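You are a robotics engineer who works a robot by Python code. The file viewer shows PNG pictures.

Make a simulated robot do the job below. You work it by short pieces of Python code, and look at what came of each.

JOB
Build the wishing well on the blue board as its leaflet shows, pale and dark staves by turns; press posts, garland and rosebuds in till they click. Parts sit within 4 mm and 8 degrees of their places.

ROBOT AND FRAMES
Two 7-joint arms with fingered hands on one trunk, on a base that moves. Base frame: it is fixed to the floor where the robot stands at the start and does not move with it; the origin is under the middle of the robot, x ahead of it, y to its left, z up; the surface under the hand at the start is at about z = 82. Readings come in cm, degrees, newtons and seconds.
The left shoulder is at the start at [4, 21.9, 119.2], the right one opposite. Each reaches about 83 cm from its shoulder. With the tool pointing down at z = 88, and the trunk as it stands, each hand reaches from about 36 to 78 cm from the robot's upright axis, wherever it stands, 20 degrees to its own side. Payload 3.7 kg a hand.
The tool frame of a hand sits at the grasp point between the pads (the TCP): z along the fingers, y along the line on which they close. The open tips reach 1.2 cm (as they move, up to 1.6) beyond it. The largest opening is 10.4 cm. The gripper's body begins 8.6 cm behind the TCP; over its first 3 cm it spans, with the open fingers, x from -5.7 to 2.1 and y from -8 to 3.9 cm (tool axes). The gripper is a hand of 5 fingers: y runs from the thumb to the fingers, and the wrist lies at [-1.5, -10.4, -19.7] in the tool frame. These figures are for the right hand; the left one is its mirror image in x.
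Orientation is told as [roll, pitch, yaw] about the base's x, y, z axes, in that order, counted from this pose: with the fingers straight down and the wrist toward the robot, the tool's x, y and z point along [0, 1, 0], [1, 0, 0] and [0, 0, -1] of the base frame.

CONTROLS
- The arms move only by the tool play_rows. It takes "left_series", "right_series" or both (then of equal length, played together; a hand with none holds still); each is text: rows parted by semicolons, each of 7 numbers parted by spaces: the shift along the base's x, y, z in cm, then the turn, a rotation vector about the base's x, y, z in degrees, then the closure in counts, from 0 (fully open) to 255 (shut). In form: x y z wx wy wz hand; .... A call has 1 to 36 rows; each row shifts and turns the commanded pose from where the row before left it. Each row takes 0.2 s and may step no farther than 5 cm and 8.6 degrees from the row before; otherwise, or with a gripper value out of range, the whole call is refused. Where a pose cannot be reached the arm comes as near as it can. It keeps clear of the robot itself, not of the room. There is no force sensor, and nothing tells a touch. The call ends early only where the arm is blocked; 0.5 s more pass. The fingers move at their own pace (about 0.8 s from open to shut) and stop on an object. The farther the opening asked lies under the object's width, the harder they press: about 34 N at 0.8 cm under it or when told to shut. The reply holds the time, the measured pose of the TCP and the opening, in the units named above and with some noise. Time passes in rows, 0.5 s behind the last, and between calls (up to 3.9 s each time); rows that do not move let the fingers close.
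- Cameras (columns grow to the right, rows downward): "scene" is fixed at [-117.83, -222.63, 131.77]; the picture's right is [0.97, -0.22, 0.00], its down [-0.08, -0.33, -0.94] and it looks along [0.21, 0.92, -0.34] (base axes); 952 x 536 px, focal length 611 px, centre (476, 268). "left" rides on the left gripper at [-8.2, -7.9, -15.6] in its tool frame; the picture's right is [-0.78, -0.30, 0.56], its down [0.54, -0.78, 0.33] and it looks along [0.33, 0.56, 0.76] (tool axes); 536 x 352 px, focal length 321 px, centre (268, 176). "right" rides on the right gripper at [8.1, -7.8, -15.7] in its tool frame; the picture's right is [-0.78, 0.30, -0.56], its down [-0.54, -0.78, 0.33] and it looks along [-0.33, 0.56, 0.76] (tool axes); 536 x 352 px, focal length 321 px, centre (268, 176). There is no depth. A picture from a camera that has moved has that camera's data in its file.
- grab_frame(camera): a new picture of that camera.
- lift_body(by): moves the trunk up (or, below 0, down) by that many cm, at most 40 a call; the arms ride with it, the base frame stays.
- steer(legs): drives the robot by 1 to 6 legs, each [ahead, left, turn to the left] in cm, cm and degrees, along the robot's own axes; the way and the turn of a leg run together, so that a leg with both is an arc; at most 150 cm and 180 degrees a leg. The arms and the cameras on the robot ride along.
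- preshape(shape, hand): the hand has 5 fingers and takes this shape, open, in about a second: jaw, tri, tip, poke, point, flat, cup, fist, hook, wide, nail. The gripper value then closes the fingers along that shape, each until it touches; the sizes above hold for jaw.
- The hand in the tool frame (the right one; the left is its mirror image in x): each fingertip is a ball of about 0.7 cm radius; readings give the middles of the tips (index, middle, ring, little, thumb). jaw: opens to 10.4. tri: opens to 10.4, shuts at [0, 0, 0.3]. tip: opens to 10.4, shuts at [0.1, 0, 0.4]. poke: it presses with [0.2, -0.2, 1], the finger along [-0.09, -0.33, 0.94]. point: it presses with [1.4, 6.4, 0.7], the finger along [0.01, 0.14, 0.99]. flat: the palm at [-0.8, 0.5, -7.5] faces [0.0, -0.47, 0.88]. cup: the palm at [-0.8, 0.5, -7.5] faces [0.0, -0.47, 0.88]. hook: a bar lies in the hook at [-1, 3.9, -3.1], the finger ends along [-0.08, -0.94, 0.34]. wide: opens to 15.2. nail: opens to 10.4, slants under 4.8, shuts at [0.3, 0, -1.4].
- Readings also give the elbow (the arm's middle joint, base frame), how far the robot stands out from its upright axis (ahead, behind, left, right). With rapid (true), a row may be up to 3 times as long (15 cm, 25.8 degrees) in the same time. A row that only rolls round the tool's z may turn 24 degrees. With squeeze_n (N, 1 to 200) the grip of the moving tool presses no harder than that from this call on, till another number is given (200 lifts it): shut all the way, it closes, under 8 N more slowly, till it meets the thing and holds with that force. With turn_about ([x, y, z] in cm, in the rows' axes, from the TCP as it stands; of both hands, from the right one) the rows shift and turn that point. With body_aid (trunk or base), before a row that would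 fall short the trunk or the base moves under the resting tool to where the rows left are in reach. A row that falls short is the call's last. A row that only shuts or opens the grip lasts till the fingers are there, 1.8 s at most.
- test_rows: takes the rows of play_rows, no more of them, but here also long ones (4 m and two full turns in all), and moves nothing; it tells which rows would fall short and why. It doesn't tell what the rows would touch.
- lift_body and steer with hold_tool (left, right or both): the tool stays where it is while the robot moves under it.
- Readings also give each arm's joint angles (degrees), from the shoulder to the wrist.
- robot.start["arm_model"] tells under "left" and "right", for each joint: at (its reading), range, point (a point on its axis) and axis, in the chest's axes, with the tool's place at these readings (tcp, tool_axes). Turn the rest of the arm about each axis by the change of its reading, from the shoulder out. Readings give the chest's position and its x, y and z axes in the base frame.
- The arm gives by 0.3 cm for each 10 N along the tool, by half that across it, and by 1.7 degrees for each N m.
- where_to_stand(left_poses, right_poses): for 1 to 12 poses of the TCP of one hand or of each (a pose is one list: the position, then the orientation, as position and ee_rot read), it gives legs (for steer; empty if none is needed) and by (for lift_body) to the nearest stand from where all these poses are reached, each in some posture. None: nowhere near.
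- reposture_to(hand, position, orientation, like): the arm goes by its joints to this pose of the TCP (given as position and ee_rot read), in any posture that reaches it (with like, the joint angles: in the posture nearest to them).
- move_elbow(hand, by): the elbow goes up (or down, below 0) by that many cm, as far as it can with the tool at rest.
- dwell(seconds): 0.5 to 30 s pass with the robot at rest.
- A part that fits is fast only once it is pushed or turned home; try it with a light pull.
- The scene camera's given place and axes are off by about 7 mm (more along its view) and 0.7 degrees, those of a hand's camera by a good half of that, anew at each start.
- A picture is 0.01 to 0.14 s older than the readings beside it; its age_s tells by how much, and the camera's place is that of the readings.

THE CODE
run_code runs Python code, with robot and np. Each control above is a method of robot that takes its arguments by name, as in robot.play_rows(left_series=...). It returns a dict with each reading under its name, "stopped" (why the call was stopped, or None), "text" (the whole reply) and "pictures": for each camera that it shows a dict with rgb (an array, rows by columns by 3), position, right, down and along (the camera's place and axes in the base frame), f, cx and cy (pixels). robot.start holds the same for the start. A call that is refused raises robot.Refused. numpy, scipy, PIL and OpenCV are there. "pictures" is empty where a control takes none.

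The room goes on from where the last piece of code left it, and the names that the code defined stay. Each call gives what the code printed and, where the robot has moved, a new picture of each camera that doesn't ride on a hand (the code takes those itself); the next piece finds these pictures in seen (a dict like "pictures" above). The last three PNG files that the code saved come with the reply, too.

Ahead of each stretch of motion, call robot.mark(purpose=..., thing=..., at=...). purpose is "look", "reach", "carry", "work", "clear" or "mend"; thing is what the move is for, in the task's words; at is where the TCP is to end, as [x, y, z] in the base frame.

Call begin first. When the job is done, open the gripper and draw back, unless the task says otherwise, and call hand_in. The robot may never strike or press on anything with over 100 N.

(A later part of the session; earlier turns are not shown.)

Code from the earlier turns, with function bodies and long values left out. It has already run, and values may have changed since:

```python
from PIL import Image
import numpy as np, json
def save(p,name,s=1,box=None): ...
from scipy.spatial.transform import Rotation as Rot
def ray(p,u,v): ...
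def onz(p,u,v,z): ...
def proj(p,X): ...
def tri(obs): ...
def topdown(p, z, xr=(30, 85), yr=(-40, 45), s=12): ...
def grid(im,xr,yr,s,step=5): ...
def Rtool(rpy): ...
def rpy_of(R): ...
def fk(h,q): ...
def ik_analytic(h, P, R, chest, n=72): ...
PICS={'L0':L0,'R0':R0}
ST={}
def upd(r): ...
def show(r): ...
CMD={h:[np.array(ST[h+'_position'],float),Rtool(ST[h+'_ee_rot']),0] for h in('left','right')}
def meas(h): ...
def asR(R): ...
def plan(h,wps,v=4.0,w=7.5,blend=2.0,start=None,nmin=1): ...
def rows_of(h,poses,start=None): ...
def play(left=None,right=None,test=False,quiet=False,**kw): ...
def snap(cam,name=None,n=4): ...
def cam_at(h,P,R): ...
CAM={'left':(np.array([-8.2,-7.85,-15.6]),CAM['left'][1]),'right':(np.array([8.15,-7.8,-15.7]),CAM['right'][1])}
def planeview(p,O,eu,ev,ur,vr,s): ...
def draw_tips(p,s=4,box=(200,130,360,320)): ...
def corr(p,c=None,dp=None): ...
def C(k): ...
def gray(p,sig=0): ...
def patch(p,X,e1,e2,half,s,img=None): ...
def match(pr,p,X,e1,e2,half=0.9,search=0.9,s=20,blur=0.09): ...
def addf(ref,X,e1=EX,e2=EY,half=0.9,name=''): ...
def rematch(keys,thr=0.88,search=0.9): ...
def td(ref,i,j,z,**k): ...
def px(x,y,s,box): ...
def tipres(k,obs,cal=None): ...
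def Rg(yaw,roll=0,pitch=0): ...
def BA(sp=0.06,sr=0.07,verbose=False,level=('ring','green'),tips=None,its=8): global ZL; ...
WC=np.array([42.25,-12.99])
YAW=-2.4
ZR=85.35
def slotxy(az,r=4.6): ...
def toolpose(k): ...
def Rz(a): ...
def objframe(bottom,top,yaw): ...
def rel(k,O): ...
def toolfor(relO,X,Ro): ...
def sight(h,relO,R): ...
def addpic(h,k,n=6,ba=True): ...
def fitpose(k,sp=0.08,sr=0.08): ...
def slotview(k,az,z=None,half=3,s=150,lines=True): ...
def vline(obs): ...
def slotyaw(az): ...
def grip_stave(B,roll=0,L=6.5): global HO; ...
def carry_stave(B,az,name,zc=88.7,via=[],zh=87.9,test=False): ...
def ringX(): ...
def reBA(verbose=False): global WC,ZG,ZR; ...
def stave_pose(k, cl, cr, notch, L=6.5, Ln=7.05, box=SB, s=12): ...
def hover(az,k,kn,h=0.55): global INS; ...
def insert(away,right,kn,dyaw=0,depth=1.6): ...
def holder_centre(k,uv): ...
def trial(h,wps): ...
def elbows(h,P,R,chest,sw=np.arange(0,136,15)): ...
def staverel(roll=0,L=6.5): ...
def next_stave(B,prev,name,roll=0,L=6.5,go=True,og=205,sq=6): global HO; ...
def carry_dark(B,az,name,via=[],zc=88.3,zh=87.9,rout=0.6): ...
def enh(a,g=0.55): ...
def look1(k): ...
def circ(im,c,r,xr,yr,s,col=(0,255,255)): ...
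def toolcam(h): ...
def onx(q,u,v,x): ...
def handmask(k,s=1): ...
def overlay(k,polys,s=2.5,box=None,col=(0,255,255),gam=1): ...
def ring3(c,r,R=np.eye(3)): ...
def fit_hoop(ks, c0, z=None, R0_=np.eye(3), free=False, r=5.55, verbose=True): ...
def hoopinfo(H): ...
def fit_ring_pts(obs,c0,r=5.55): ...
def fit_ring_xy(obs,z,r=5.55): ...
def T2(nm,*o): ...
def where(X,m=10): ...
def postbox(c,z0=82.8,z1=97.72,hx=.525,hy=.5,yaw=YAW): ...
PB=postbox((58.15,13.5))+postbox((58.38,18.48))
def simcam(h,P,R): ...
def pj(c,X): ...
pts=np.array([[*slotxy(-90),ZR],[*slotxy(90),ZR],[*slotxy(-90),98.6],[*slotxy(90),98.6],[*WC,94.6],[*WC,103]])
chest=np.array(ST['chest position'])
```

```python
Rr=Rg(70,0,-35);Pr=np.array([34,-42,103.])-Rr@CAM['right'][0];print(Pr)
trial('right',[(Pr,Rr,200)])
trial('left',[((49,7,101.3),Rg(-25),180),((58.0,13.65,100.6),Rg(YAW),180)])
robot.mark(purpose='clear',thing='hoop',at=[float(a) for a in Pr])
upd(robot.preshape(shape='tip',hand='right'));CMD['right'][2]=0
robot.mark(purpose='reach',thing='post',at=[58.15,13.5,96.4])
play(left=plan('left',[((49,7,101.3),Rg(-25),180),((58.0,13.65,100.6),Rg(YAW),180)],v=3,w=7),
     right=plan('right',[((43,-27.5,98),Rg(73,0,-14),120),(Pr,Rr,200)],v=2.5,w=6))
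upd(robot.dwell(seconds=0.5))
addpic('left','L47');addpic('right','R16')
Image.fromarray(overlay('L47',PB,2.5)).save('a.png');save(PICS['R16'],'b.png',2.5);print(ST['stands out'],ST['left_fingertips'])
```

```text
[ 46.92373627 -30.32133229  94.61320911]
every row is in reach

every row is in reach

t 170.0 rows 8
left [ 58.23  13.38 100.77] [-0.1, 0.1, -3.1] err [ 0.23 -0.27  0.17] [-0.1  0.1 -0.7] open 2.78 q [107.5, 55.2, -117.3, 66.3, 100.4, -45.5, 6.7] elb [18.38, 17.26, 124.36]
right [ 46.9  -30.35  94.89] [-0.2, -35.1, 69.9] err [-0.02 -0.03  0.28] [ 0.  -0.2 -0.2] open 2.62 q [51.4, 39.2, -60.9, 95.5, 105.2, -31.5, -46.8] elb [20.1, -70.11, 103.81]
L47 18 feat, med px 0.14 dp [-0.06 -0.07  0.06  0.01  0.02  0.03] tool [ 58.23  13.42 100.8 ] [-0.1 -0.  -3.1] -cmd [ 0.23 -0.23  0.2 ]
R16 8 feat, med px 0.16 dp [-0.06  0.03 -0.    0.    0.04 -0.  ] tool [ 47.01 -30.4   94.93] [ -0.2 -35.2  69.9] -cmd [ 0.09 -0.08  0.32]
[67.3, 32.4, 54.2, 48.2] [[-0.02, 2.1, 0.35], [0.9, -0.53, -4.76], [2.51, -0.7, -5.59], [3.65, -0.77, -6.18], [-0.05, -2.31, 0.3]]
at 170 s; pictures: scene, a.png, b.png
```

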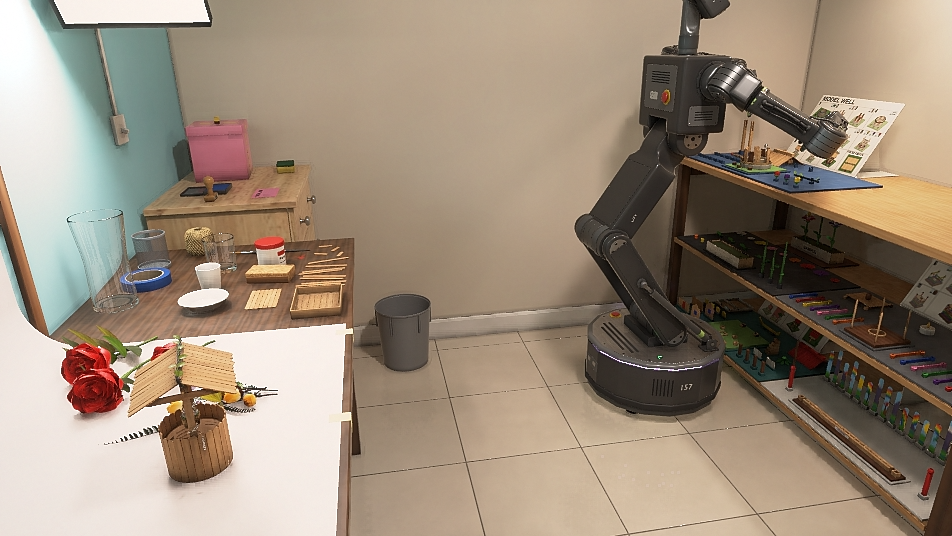

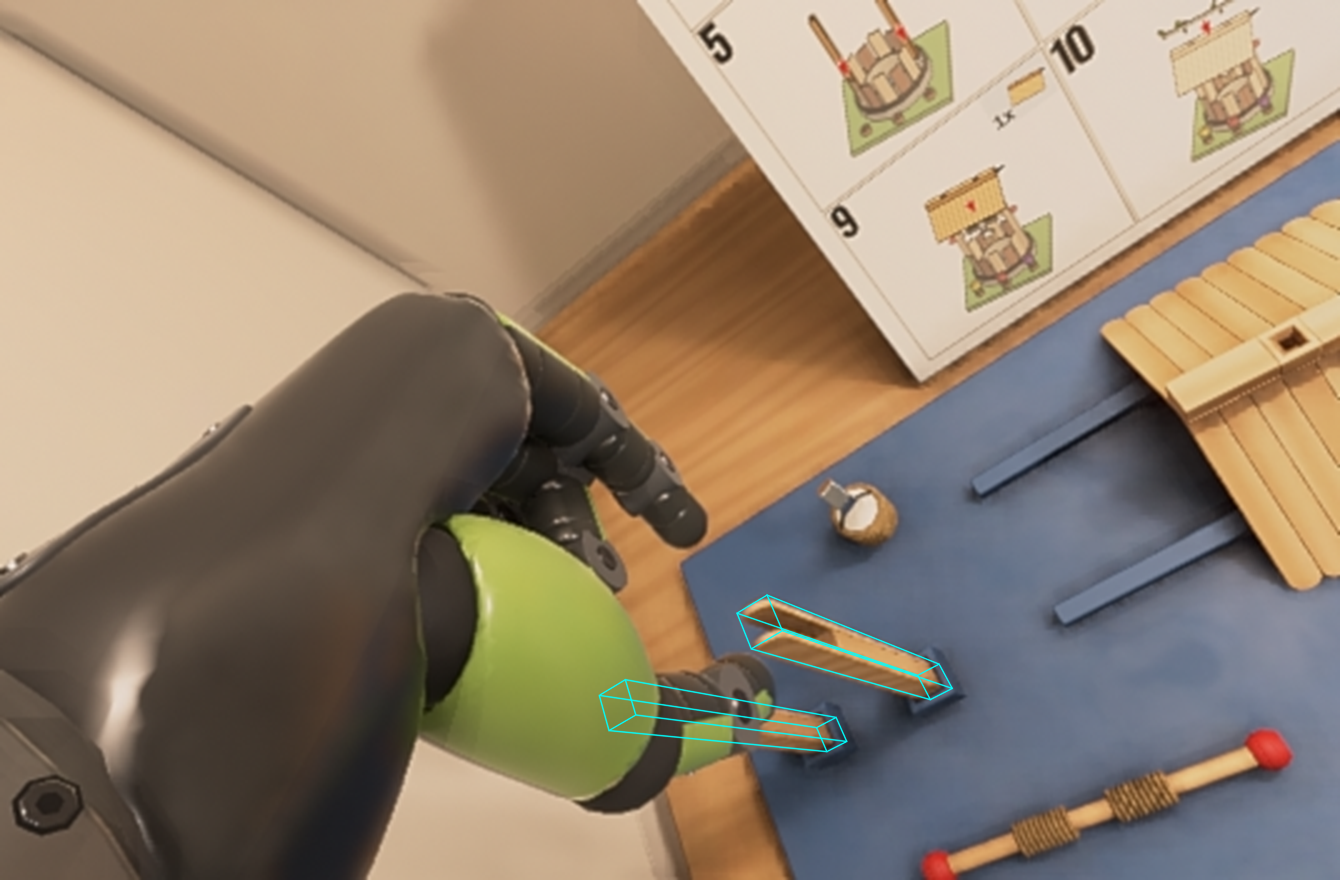

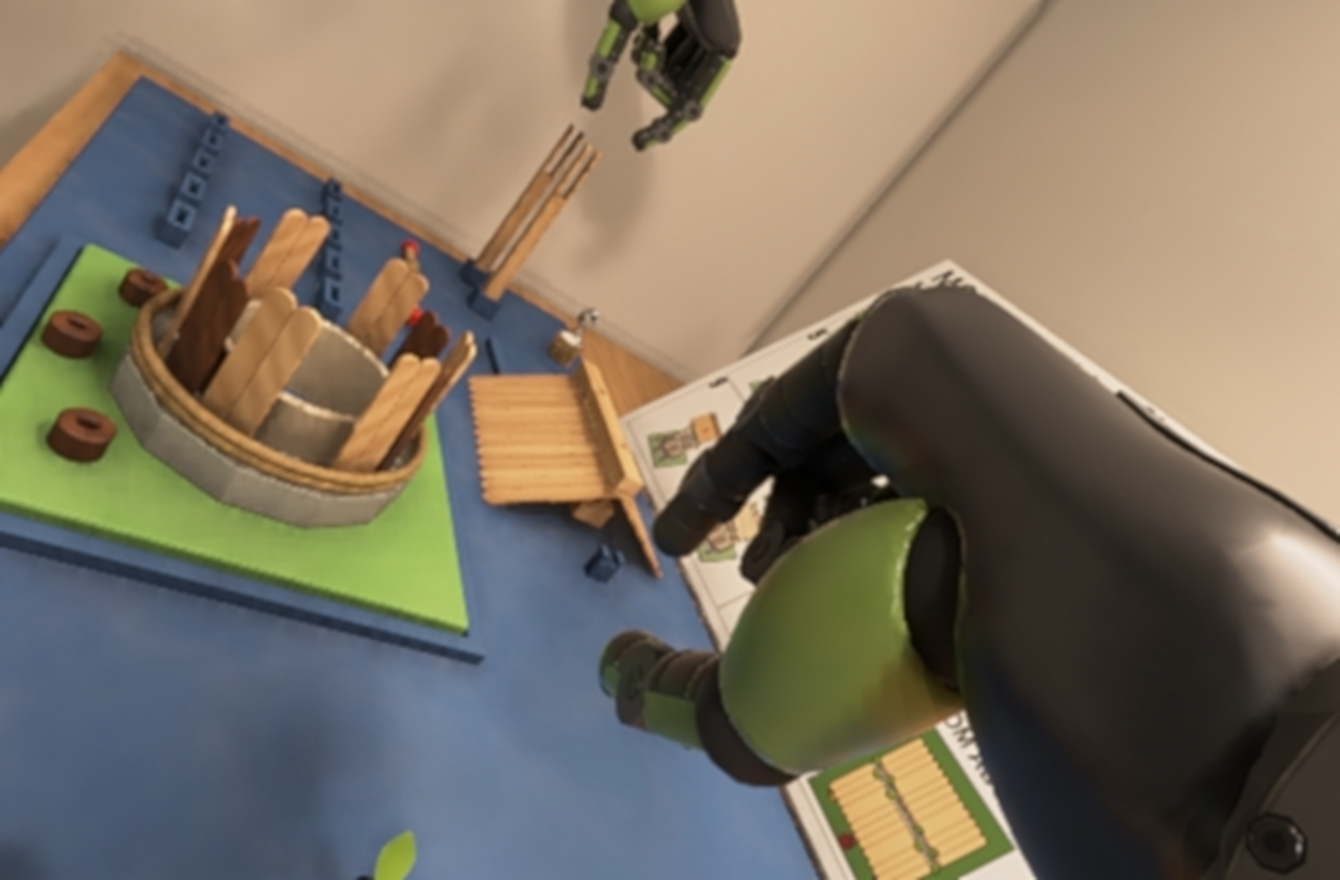

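```python
bx=(270,180,400,300)
Image.fromarray(overlay('L47',PB,9,bx)).save('a.png');save(PICS['L47'],'b.png',9,bx)
Image.fromarray(overlay('R16',PB,9,(170,30,290,150))).save('c.png')
```

```text
at 170 s; pictures: a.png, b.png, c.png
```

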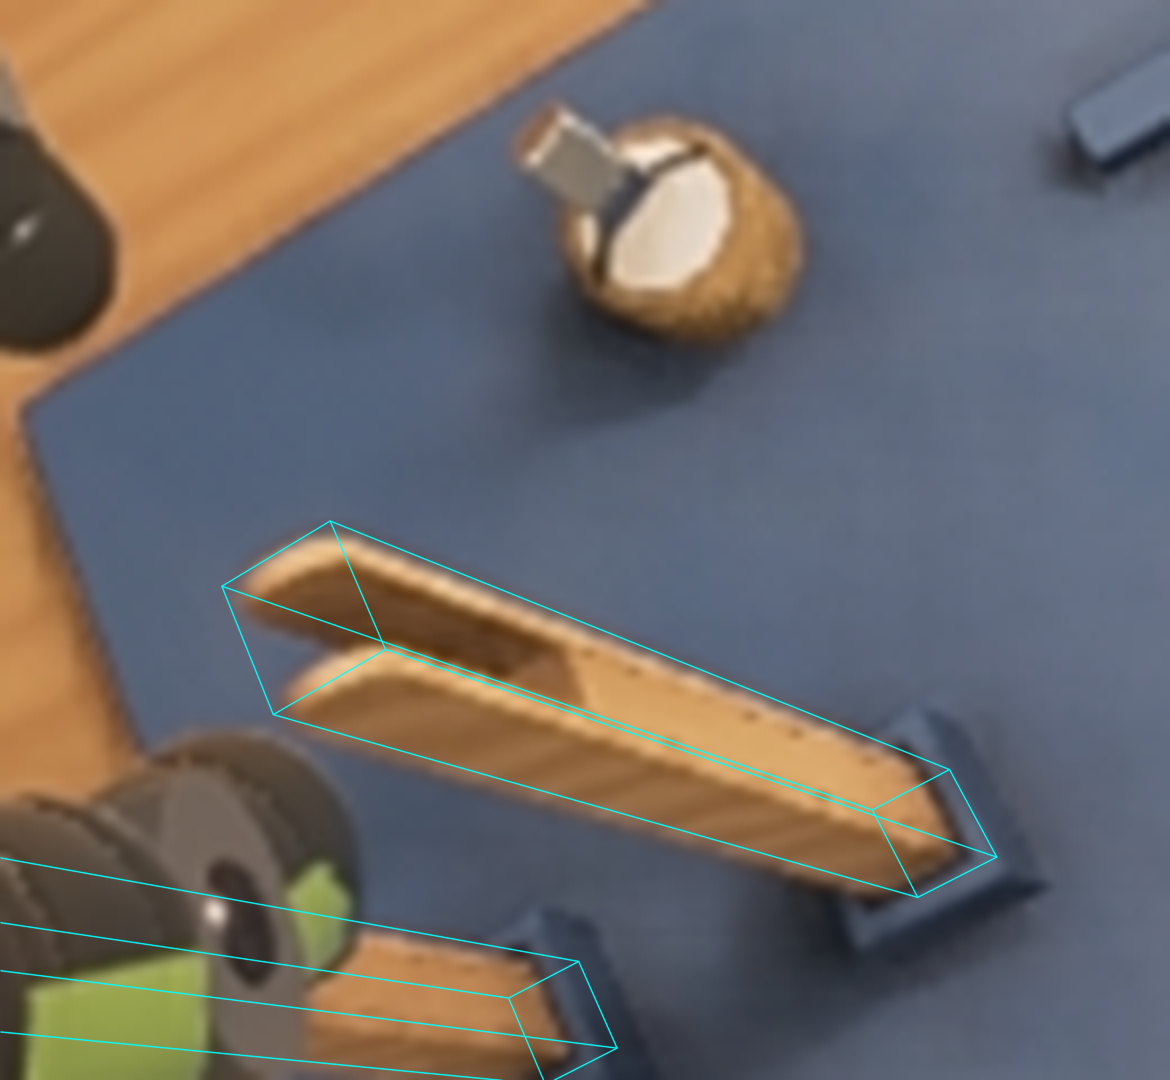

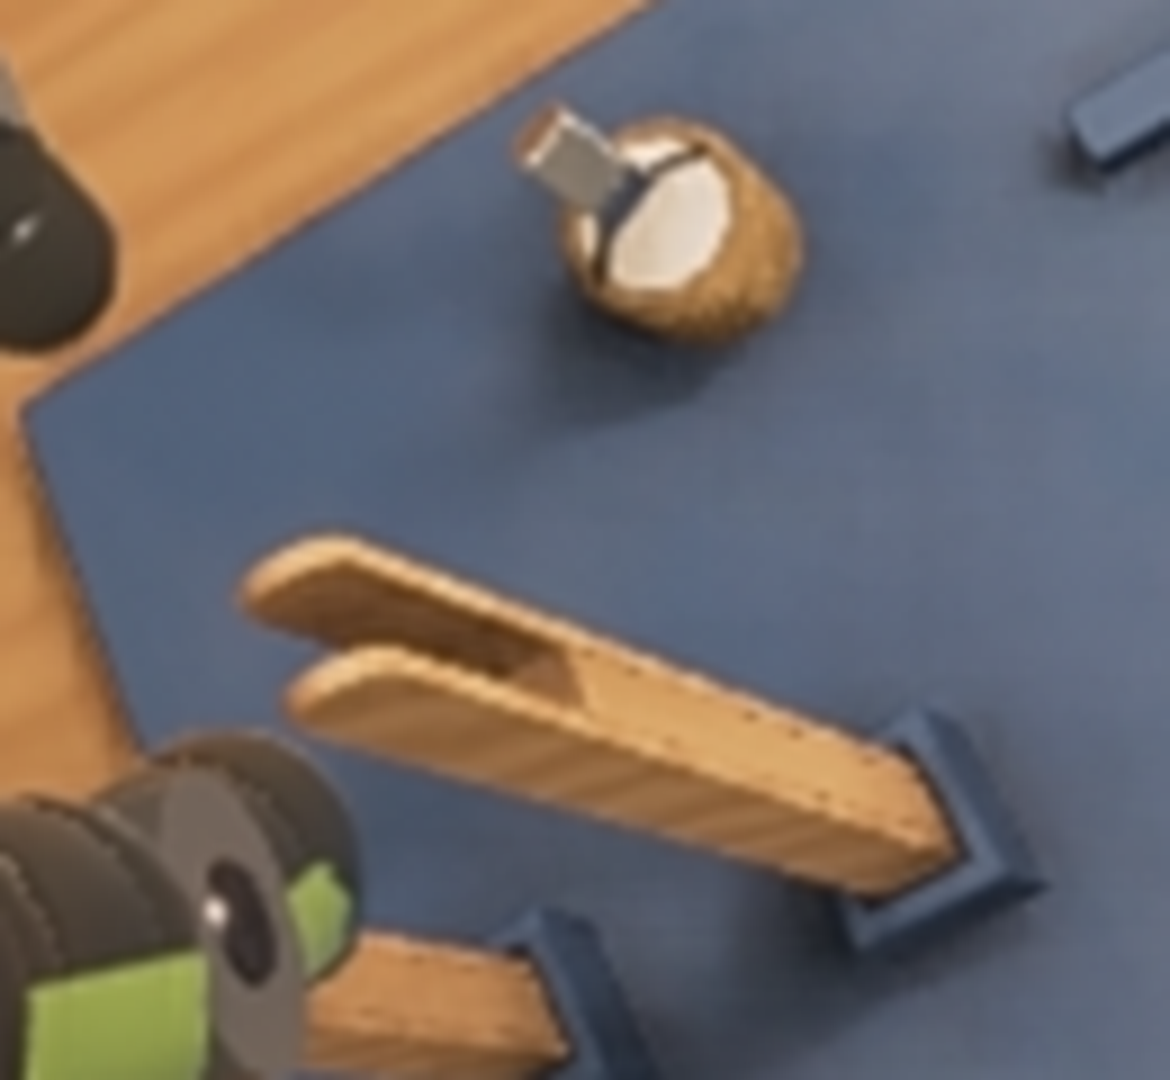

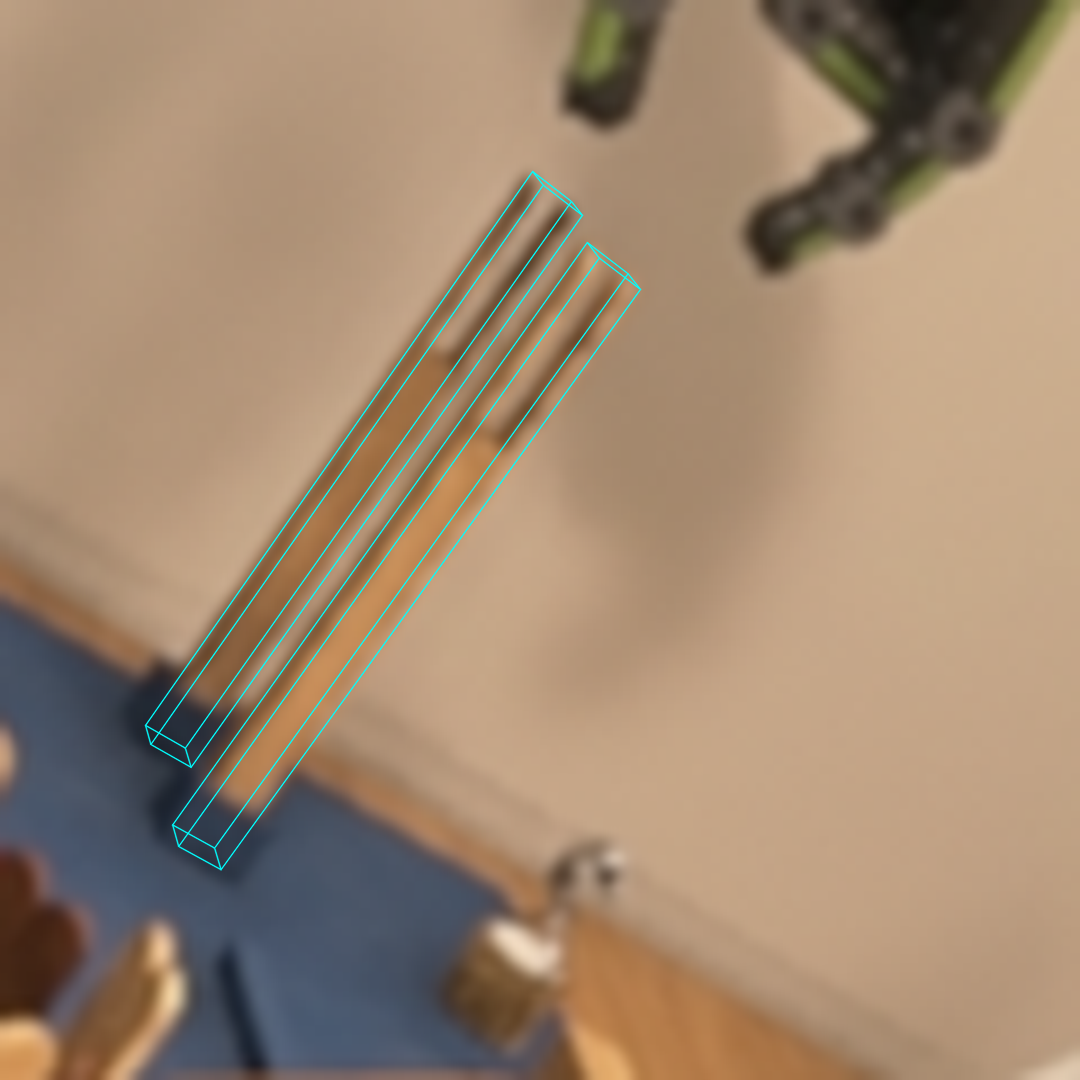

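```python
robot.mark(purpose='reach',thing='post',at=[58.18,13.52,96.35])
R=Rg(YAW+0.7);P=np.array([57.95,13.75,96.15])
pl=plan('left',[(P,R,190)],v=1.6,blend=1.5);pl.append([P,R,255])
play(left=pl,squeeze_n=8)
addpic('left','L48');addpic('right','R17')
print(ST['left_fingertips'])
PB1=postbox((58.08,13.5))
Image.fromarray(overlay('L48',PB1,7,(230,170,400,320))).save('a.png')
Image.fromarray(overlay('R17',PB1,9,(170,30,290,150))).save('c.png')
```

```text
t 173.0 rows 5
left [58.13 13.44 96.13] [-0.2, -0.1, -2.6] err [ 0.18 -0.31 -0.02] [-0.2 -0.1 -0.9] open 0.46 q [103.5, 55.2, -120.0, 66.9, 99.8, -38.9, 8.2] elb [19.0, 17.43, 122.81]
L48 12 feat, med px 0.20 dp [ 0.   -0.05 -0.03  0.01  0.03  0.09] tool [57.98 13.6  96.15] [-0.2 -0.  -2.5] -cmd [ 0.03 -0.15  0.  ]
R17 7 feat, med px 0.11 dp [-0.04  0.03 -0.01 -0.01  0.04 -0.01] tool [ 47.02 -30.38  94.93] [ -0.2 -35.1  69.9] -cmd [ 0.09 -0.05  0.31]
[[-0.13, 0.92, 0.4], [0.75, -0.39, -5.13], [2.45, -0.65, -6.1], [3.63, -0.85, -6.56], [0.04, -1.25, 0.28]]
at 173 s; pictures: scene, a.png, c.png
```

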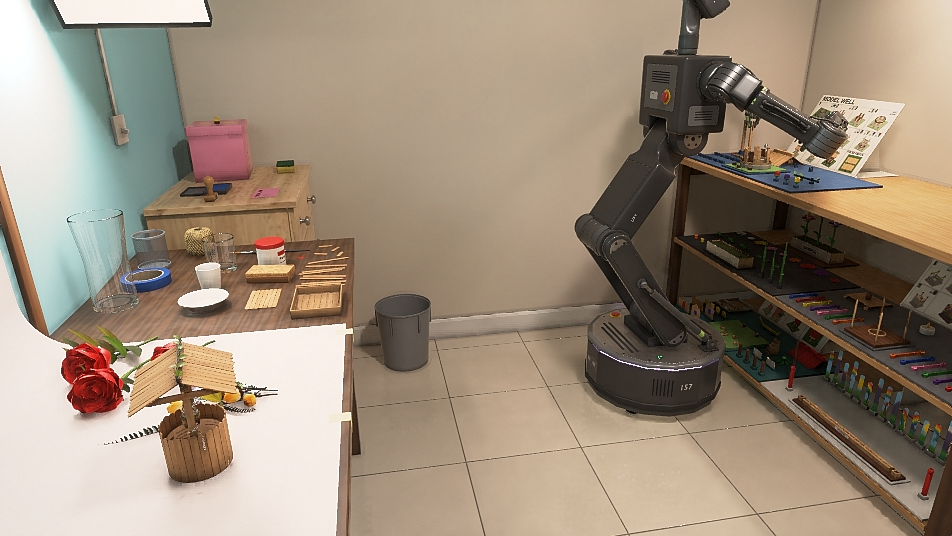

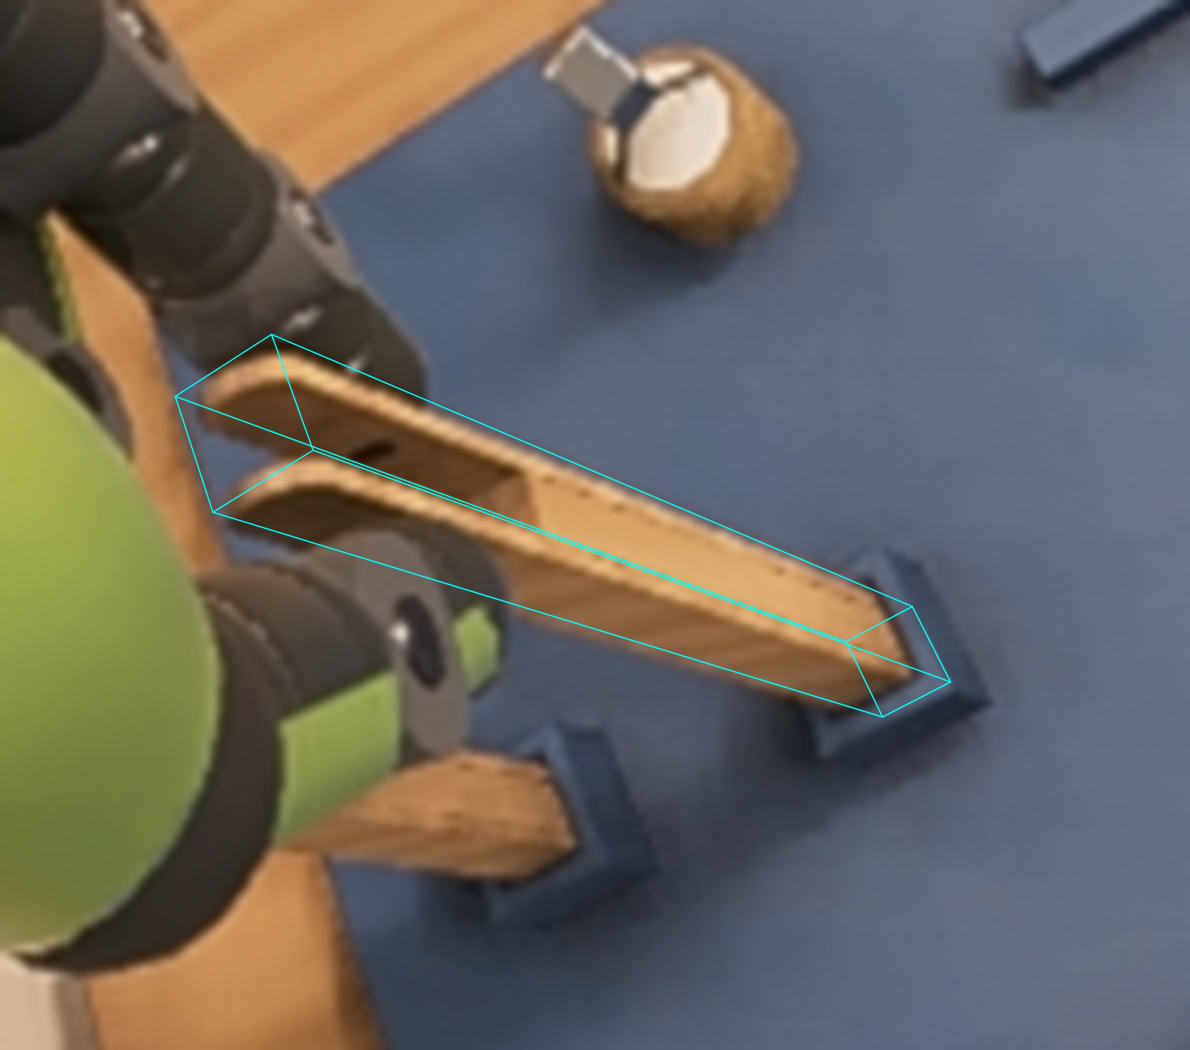

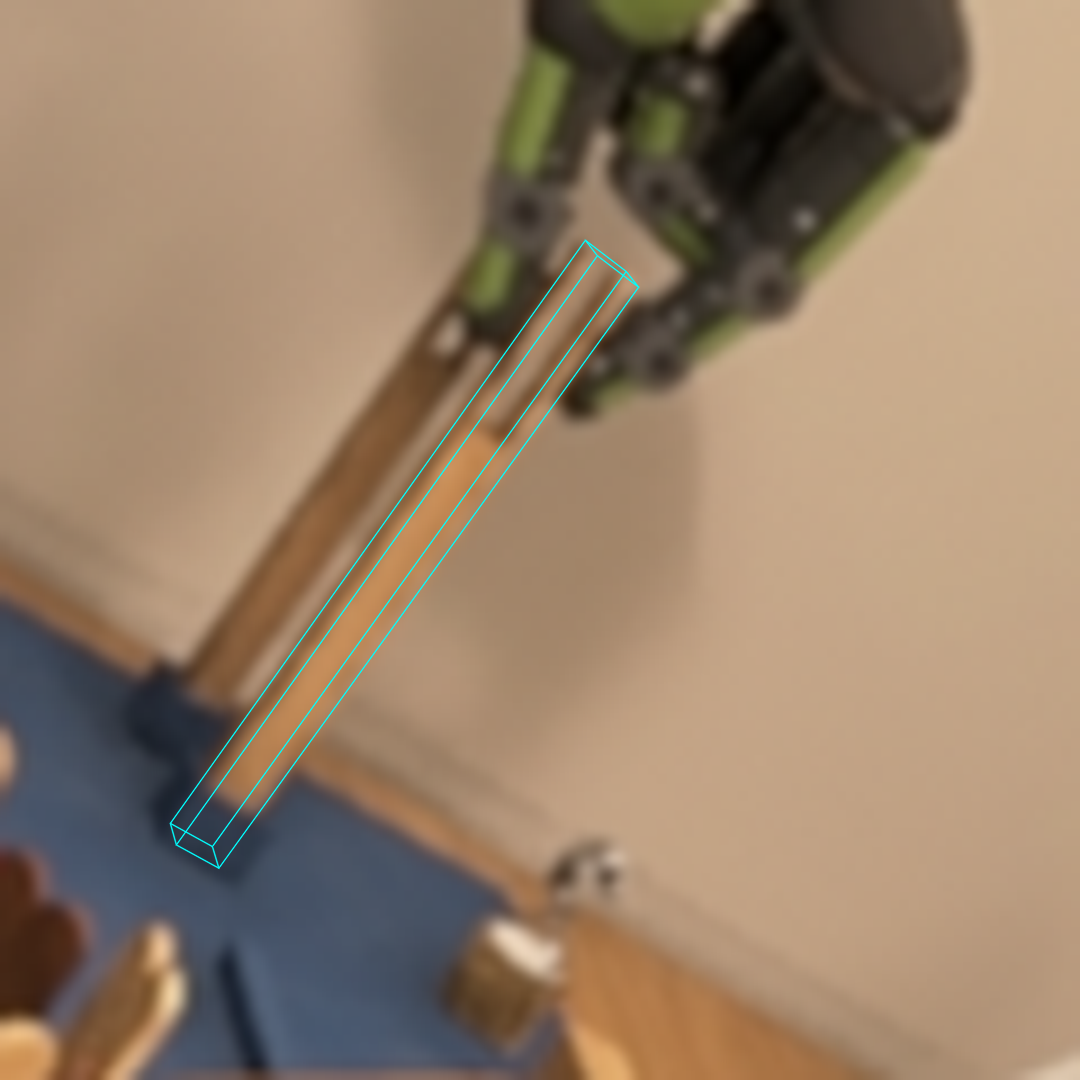

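```python
sx,sy=slotxy(-90)
robot.mark(purpose='carry',thing='post',at=[float(sx),float(sy),97.2])
R=Rg(YAW+0.7);P0=CMD['left'][0]
wps=[(P0+[0,0,2.0],R,255,1.0),(P0+[-0.3,-0.8,4.2],R,255,2),((54.5,6,103.8),R,255,3.2),((48,-6,106.3),R,255,3.6),((sx,sy+0.3,106.0),R,255,3.0)]
trial('left',wps)
play(left=plan('left',wps,blend=2.5))
upd(robot.dwell(seconds=0.5))
addpic('left','L49');addpic('right','R18')
print(ST['left_fingertips'],ST['stands out'])
save(PICS['L49'],'a.png',2.5);save(PICS['R18'],'b.png',2.5)
```

```text
every row is in reach

t 177.2 rows 16
left [ 42.39 -17.16 106.06] [-0.1, -0.1, -2.6] err [ 0.16 -0.09  0.06] [-0.1 -0.1 -0.9] open 0.41 q [125.4, 39.3, -118.3, 120.8, 72.8, -64.2, 83.7] elb [21.11, 11.14, 133.17]
L49 76 feat, med px 0.03 dp [ 0.08  0.04 -0.08 -0.02  0.02  0.05] tool [ 42.36 -17.05 105.95] [-0.1 -0.1 -2.6] -cmd [ 0.13  0.02 -0.05]
R18 9 feat, med px 0.17 dp [-0.01 -0.02 -0.03 -0.03 -0.01 -0.04] tool [ 47.   -30.47  94.98] [ -0.1 -35.2  69.8] -cmd [ 0.08 -0.14  0.37]
[[-0.13, 0.92, 0.4], [0.82, -0.34, -5.85], [2.56, -0.5, -6.49], [3.71, -0.62, -6.99], [0.04, -1.25, 0.28]] [56.5, 32.2, 48.0, 48.3]
at 178 s; pictures: scene, a.png, b.png
```

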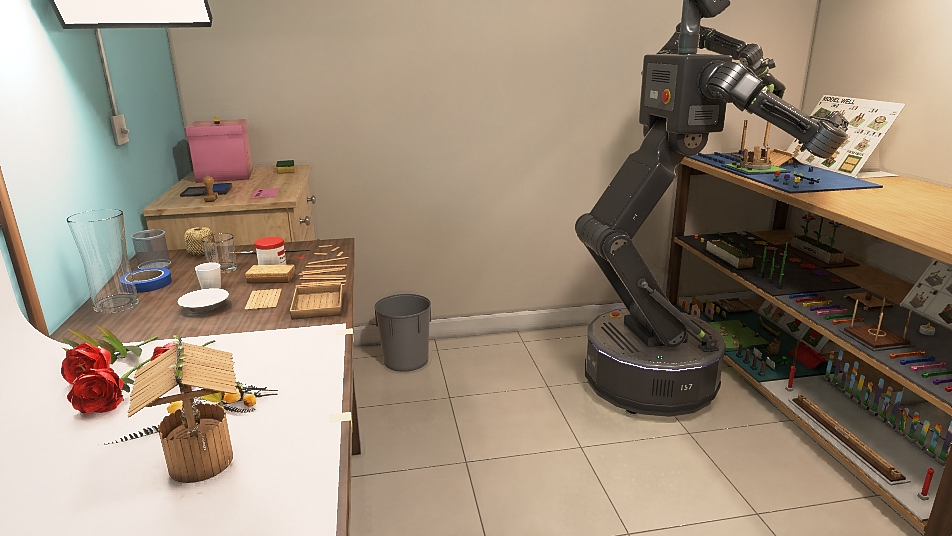

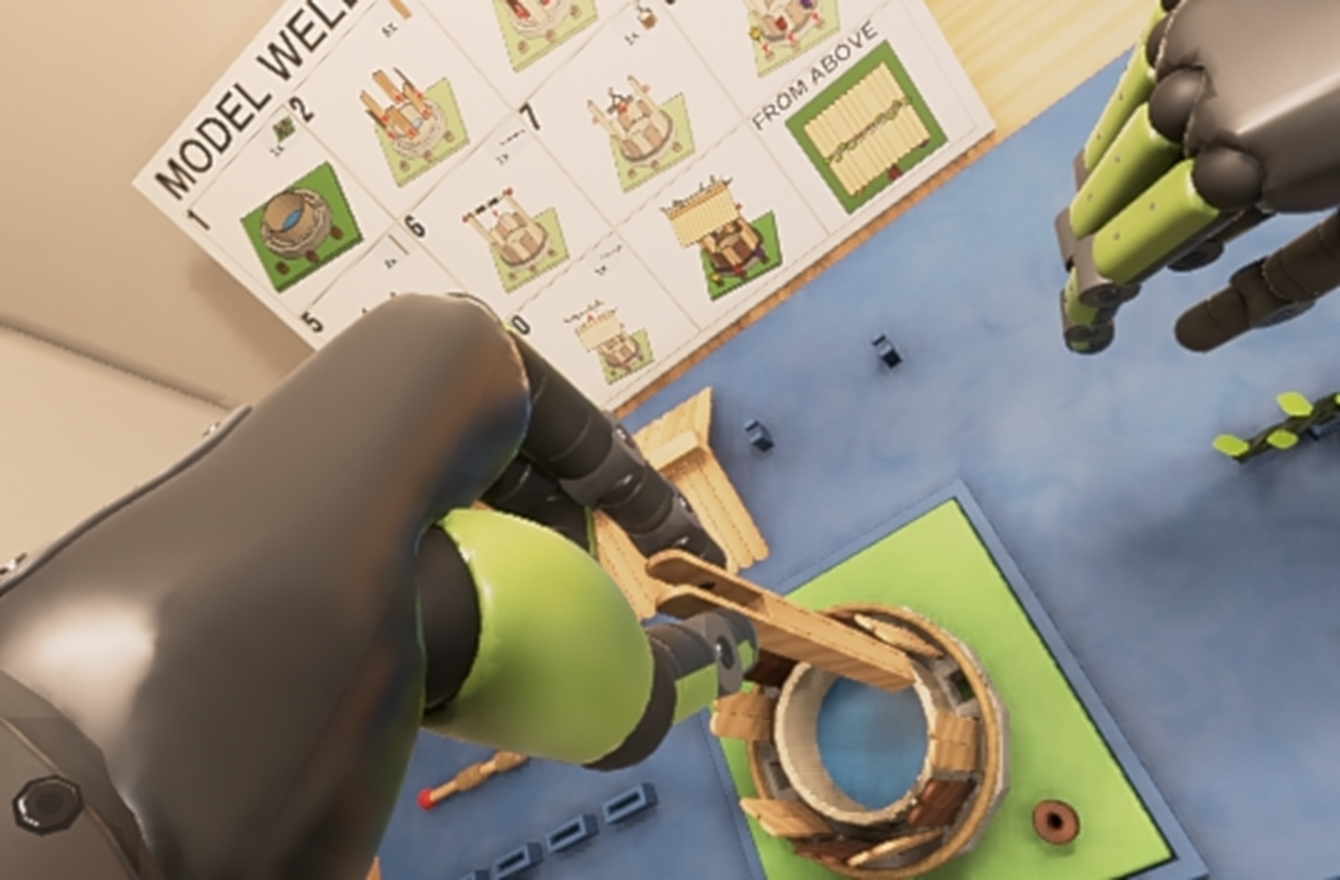

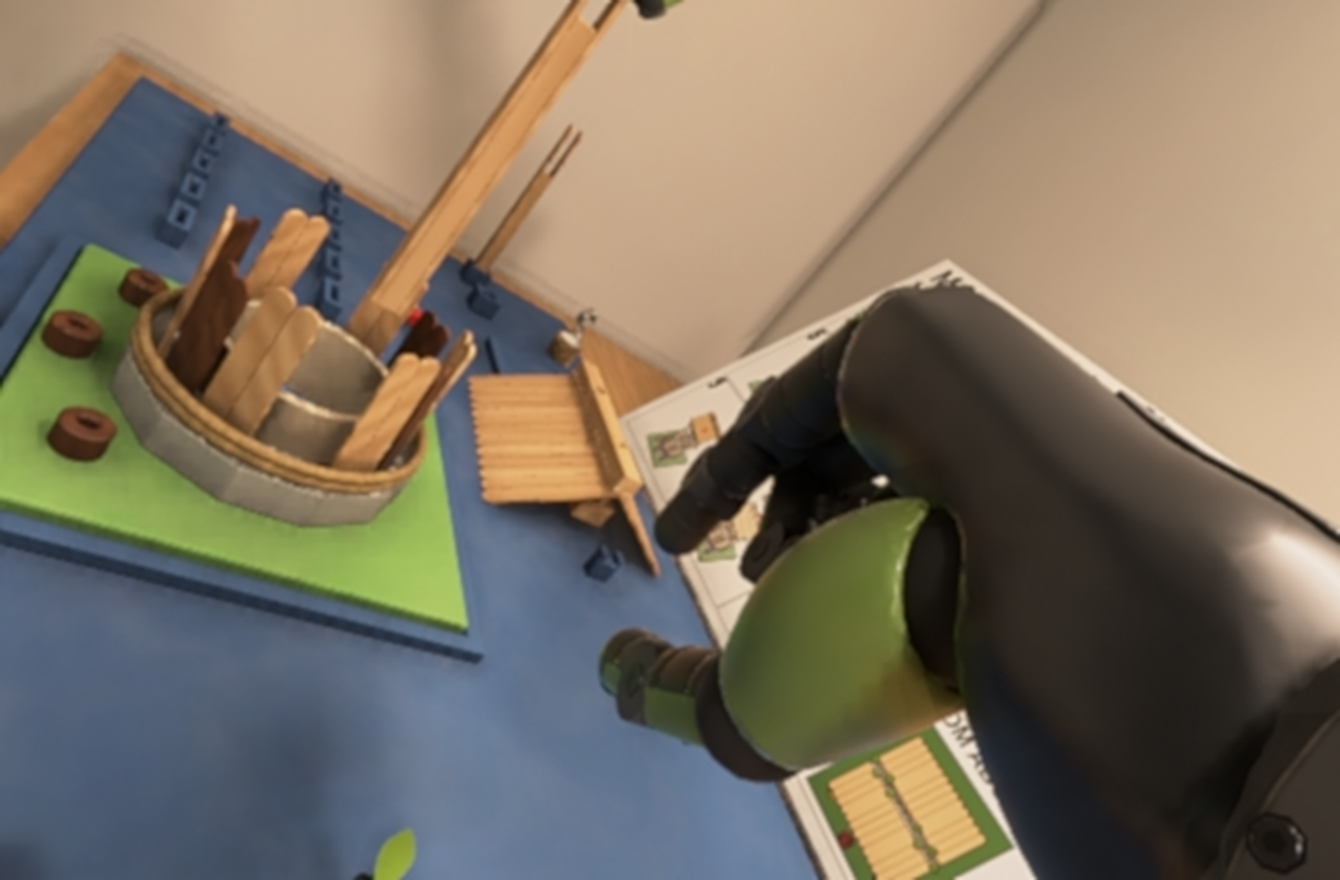

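```python
PL=14.92
def postlines(O,hx=.525,hy=.5,L=PL):
    X,R=O;cs=[np.array([a*hx,b*hy,0]) for a,b in((1,1),(1,-1),(-1,-1),(-1,1))]
    f=lambda q:X+R@q
    Ls=[np.array([f(q),f(q+[0,0,L-0.3])]) for q in cs]
    Ls+=[np.array([f(q+[0,0,z]) for q in cs+cs[:1]]) for z in (0,10.7)]
    return Ls
HO0=rel('L48',(np.array([58.08,13.5,82.8]),Rz(YAW)))
def held(k,HO):
    P,R=toolpose(k);return P+R@HO[0],R@HO[1]
O=held('L49',HO0);print(O)
BL=(250,205,410,305);BR=(130,0,270,150)
Image.fromarray(overlay('L49',postlines(O),8,BL)).save('a.png');save(PICS['L49'],'b.png',8,BL)
Image.fromarray(overlay('R18',postlines(O),7,BR)).save('c.png')
```

```text
(array([ 42.49139209, -17.1318147 ,  92.59616115]), array([[ 0.99905591,  0.04337231, -0.00247546],
       [-0.04337561,  0.99905799, -0.00129749],
       [ 0.00241686,  0.00140364,  0.99999609]]))
at 178 s; pictures: a.png, b.png, c.png
```

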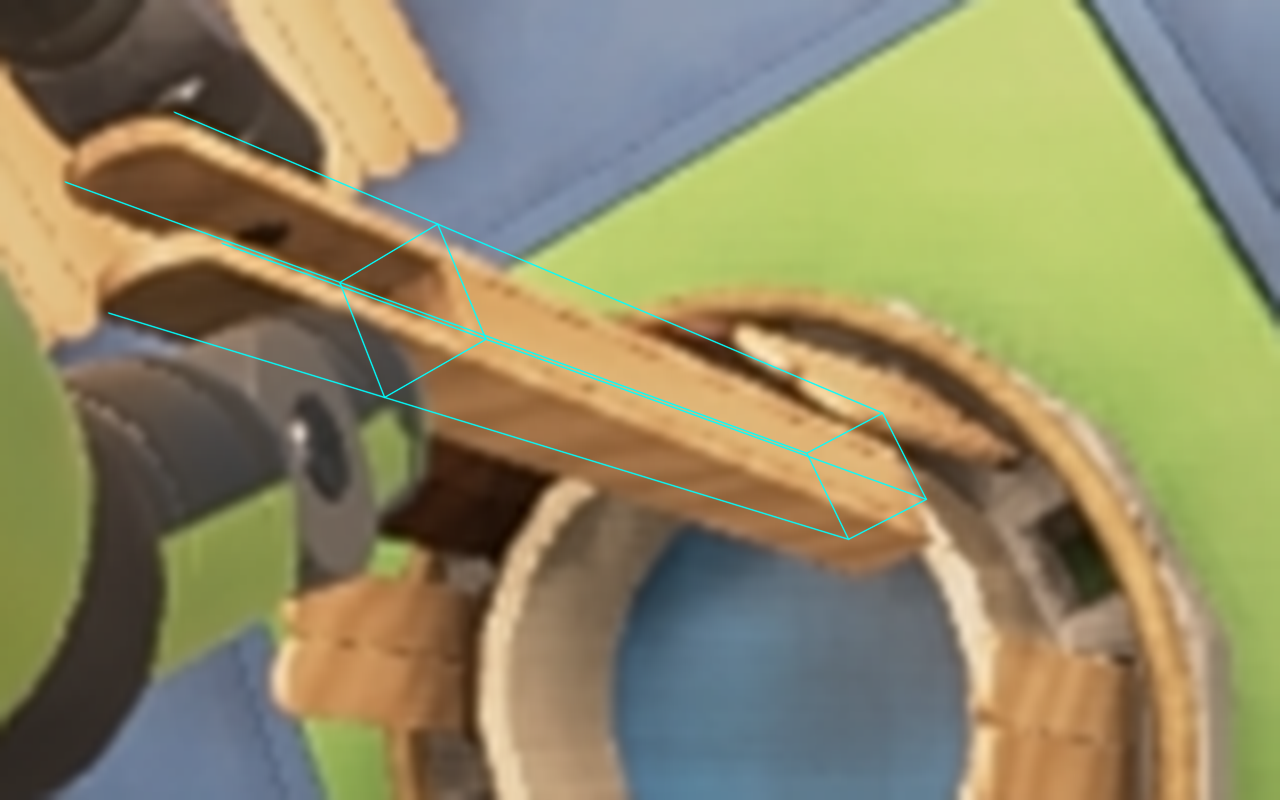

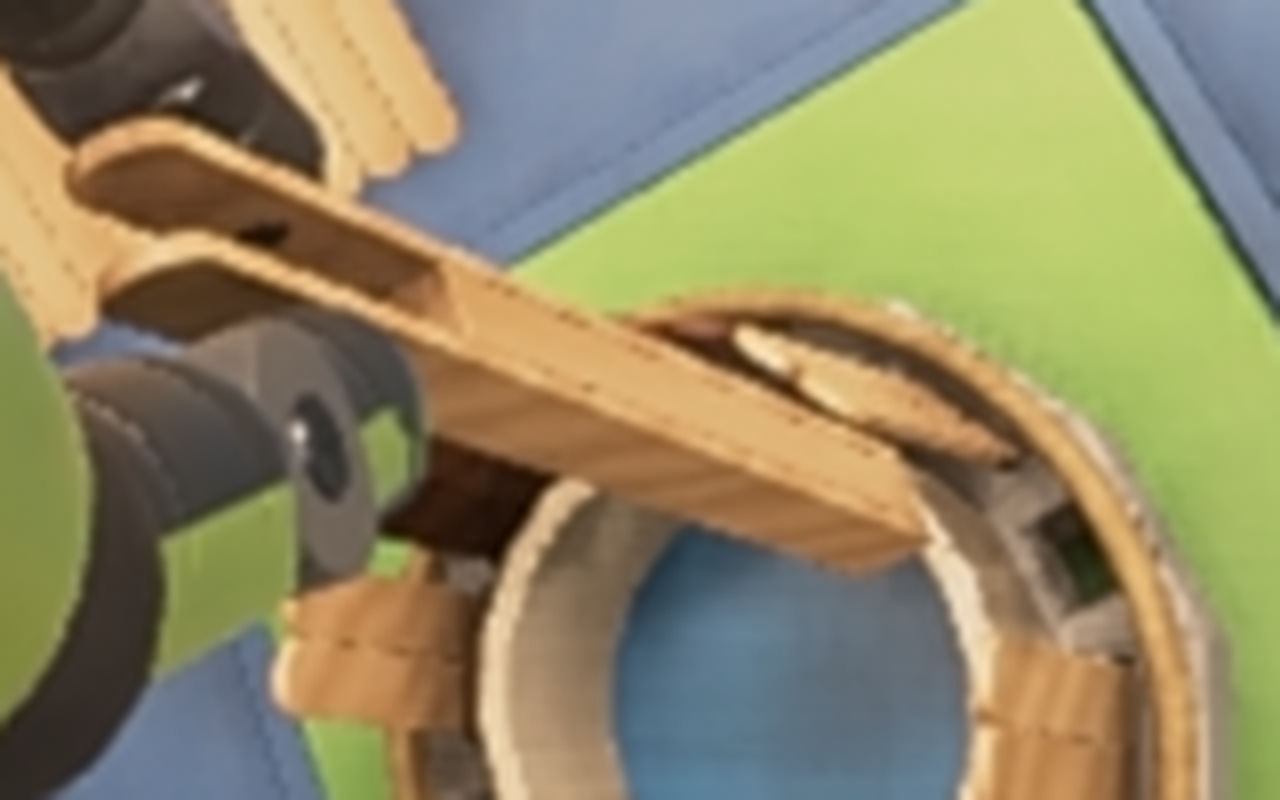

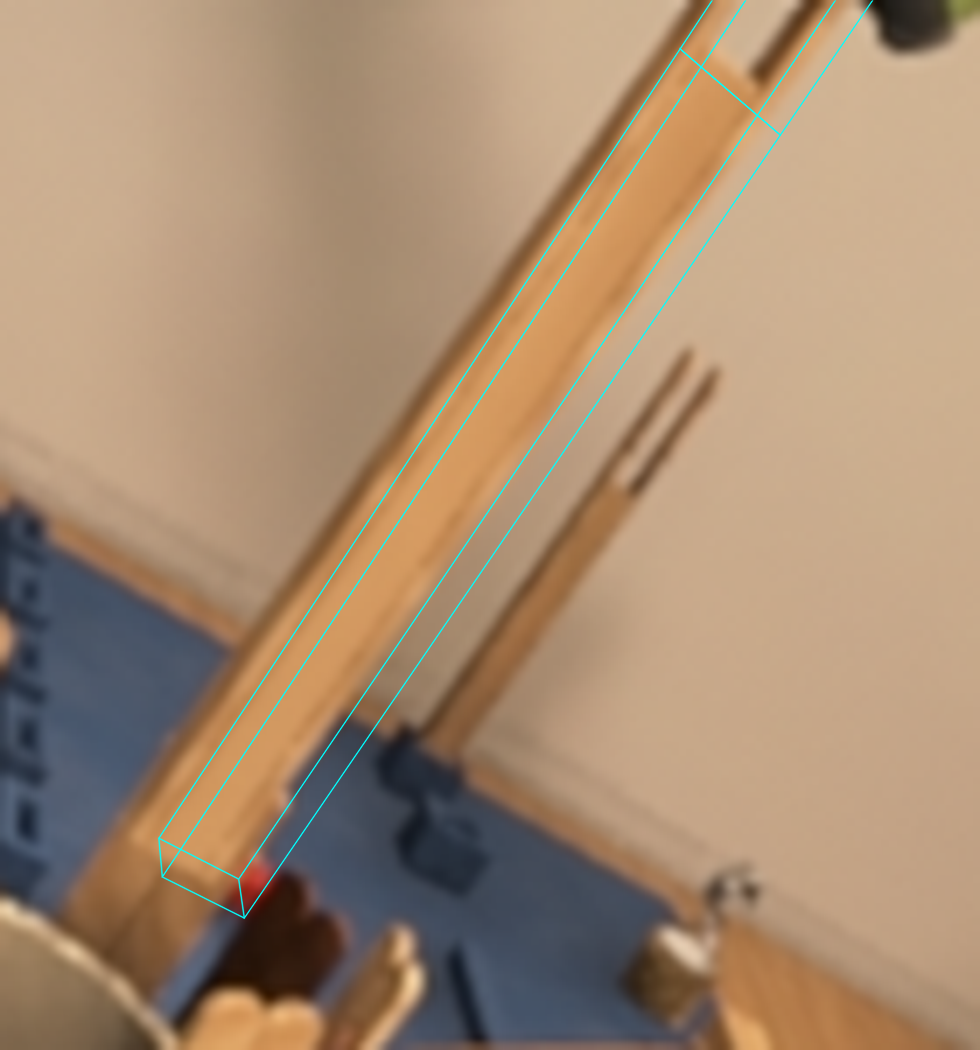

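```python
from scipy.optimize import least_squares
def fitbox(O0,corners,edges,hx=.5,hy=.5,free=True,zprior=0.1,L=PL):
    # corners: (k,(a,b,z),(u,v)); edges: (k,(a,b),(u,v))
    def mk(p): return O0[0]+p[:3],Rot.from_rotvec(p[3:6],degrees=True).as_matrix()@O0[1]
    def res(p):
        X,R=mk(p);hx_,hy_=hx+p[6],hy+p[7];r=[]
        for k,(a,b,z),uv in corners: r+=list(proj(C(k),np.array([X+R@[a*hx_,b*hy_,z]]))[0]-uv)
        for k,(a,b),uv in edges:
            q=proj(C(k),np.array([X+R@[a*hx_,b*hy_,0],X+R@[a*hx_,b*hy_,L-1]]));d=q[1]-q[0];d/=np.linalg.norm(d);e=np.array(uv)-q[0]
            r.append(d[0]*e[1]-d[1]*e[0])
        r+=[p[2]/zprior*.5,p[6]/(0.05 if free else 1e-3)*.5,p[7]/(0.05 if free else 1e-3)*.5,p[5]/10]
        return np.array(r)
    s=least_squares(res,np.zeros(8));O=mk(s.x)
    print('foot',O[0].round(2),'tilt(x,y)',np.degrees(O[1][:2,2]).round(1),'yaw %.1f'%np.degrees(np.arctan2(O[1][1,0],O[1][0,0])),'hx,hy',np.round([hx+s.x[6],hy+s.x[7]],3),'res',s.fun.round(1))
    return O
l=lambda x,y:px(x,y,8,BL);r_=lambda x,y:px(x,y,7,BR)
O1=fitbox(O,[('L49',(1,-1,0),l(893,447)),('L49',(-1,-1,0),l(925,538)),('L49',(-1,1,0),l(853,576))],
 [('L49',(1,-1),l(500,272)),('L49',(1,-1),l(260,160)),('L49',(1,-1),l(760,387)),('L49',(-1,-1),l(420,343)),('L49',(-1,-1),l(700,455)),('L49',(-1,-1),l(250,272)),('L49',(-1,1),l(445,428)),('L49',(-1,1),l(650,503)),('L49',(-1,1),l(760,546)),
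  ('R18',(-1,1),r_(690,0)),('R18',(-1,1),r_(500,280)),('R18',(-1,1),r_(240,635)),('R18',(1,-1),r_(350,708)),('R18',(1,-1),r_(290,795))])
Image.fromarray(overlay('L49',postlines(O1,.5,.5),8,BL)).save('a.png')
Image.fromarray(overlay('R18',postlines(O1,.5,.5),7,BR)).save('b.png');save(PICS['R18'],'c.png',7,BR)
```

```text
foot [ 42.1  -17.01  92.66] tilt(x,y) [ 1.  -0.6] yaw -4.9 hx,hy [0.553 0.463] res [-0.7  0.2  0.6  0.5  0.3 -0.  -0.3 -0.2  0.3 -0.3 -0.4  0.2  0.8  0.3
 -0.3 -0.1  0.3 -1.5  0.1  0.4  0.3  0.5 -0.4 -0.2]
at 178 s; pictures: a.png, b.png, c.png
```

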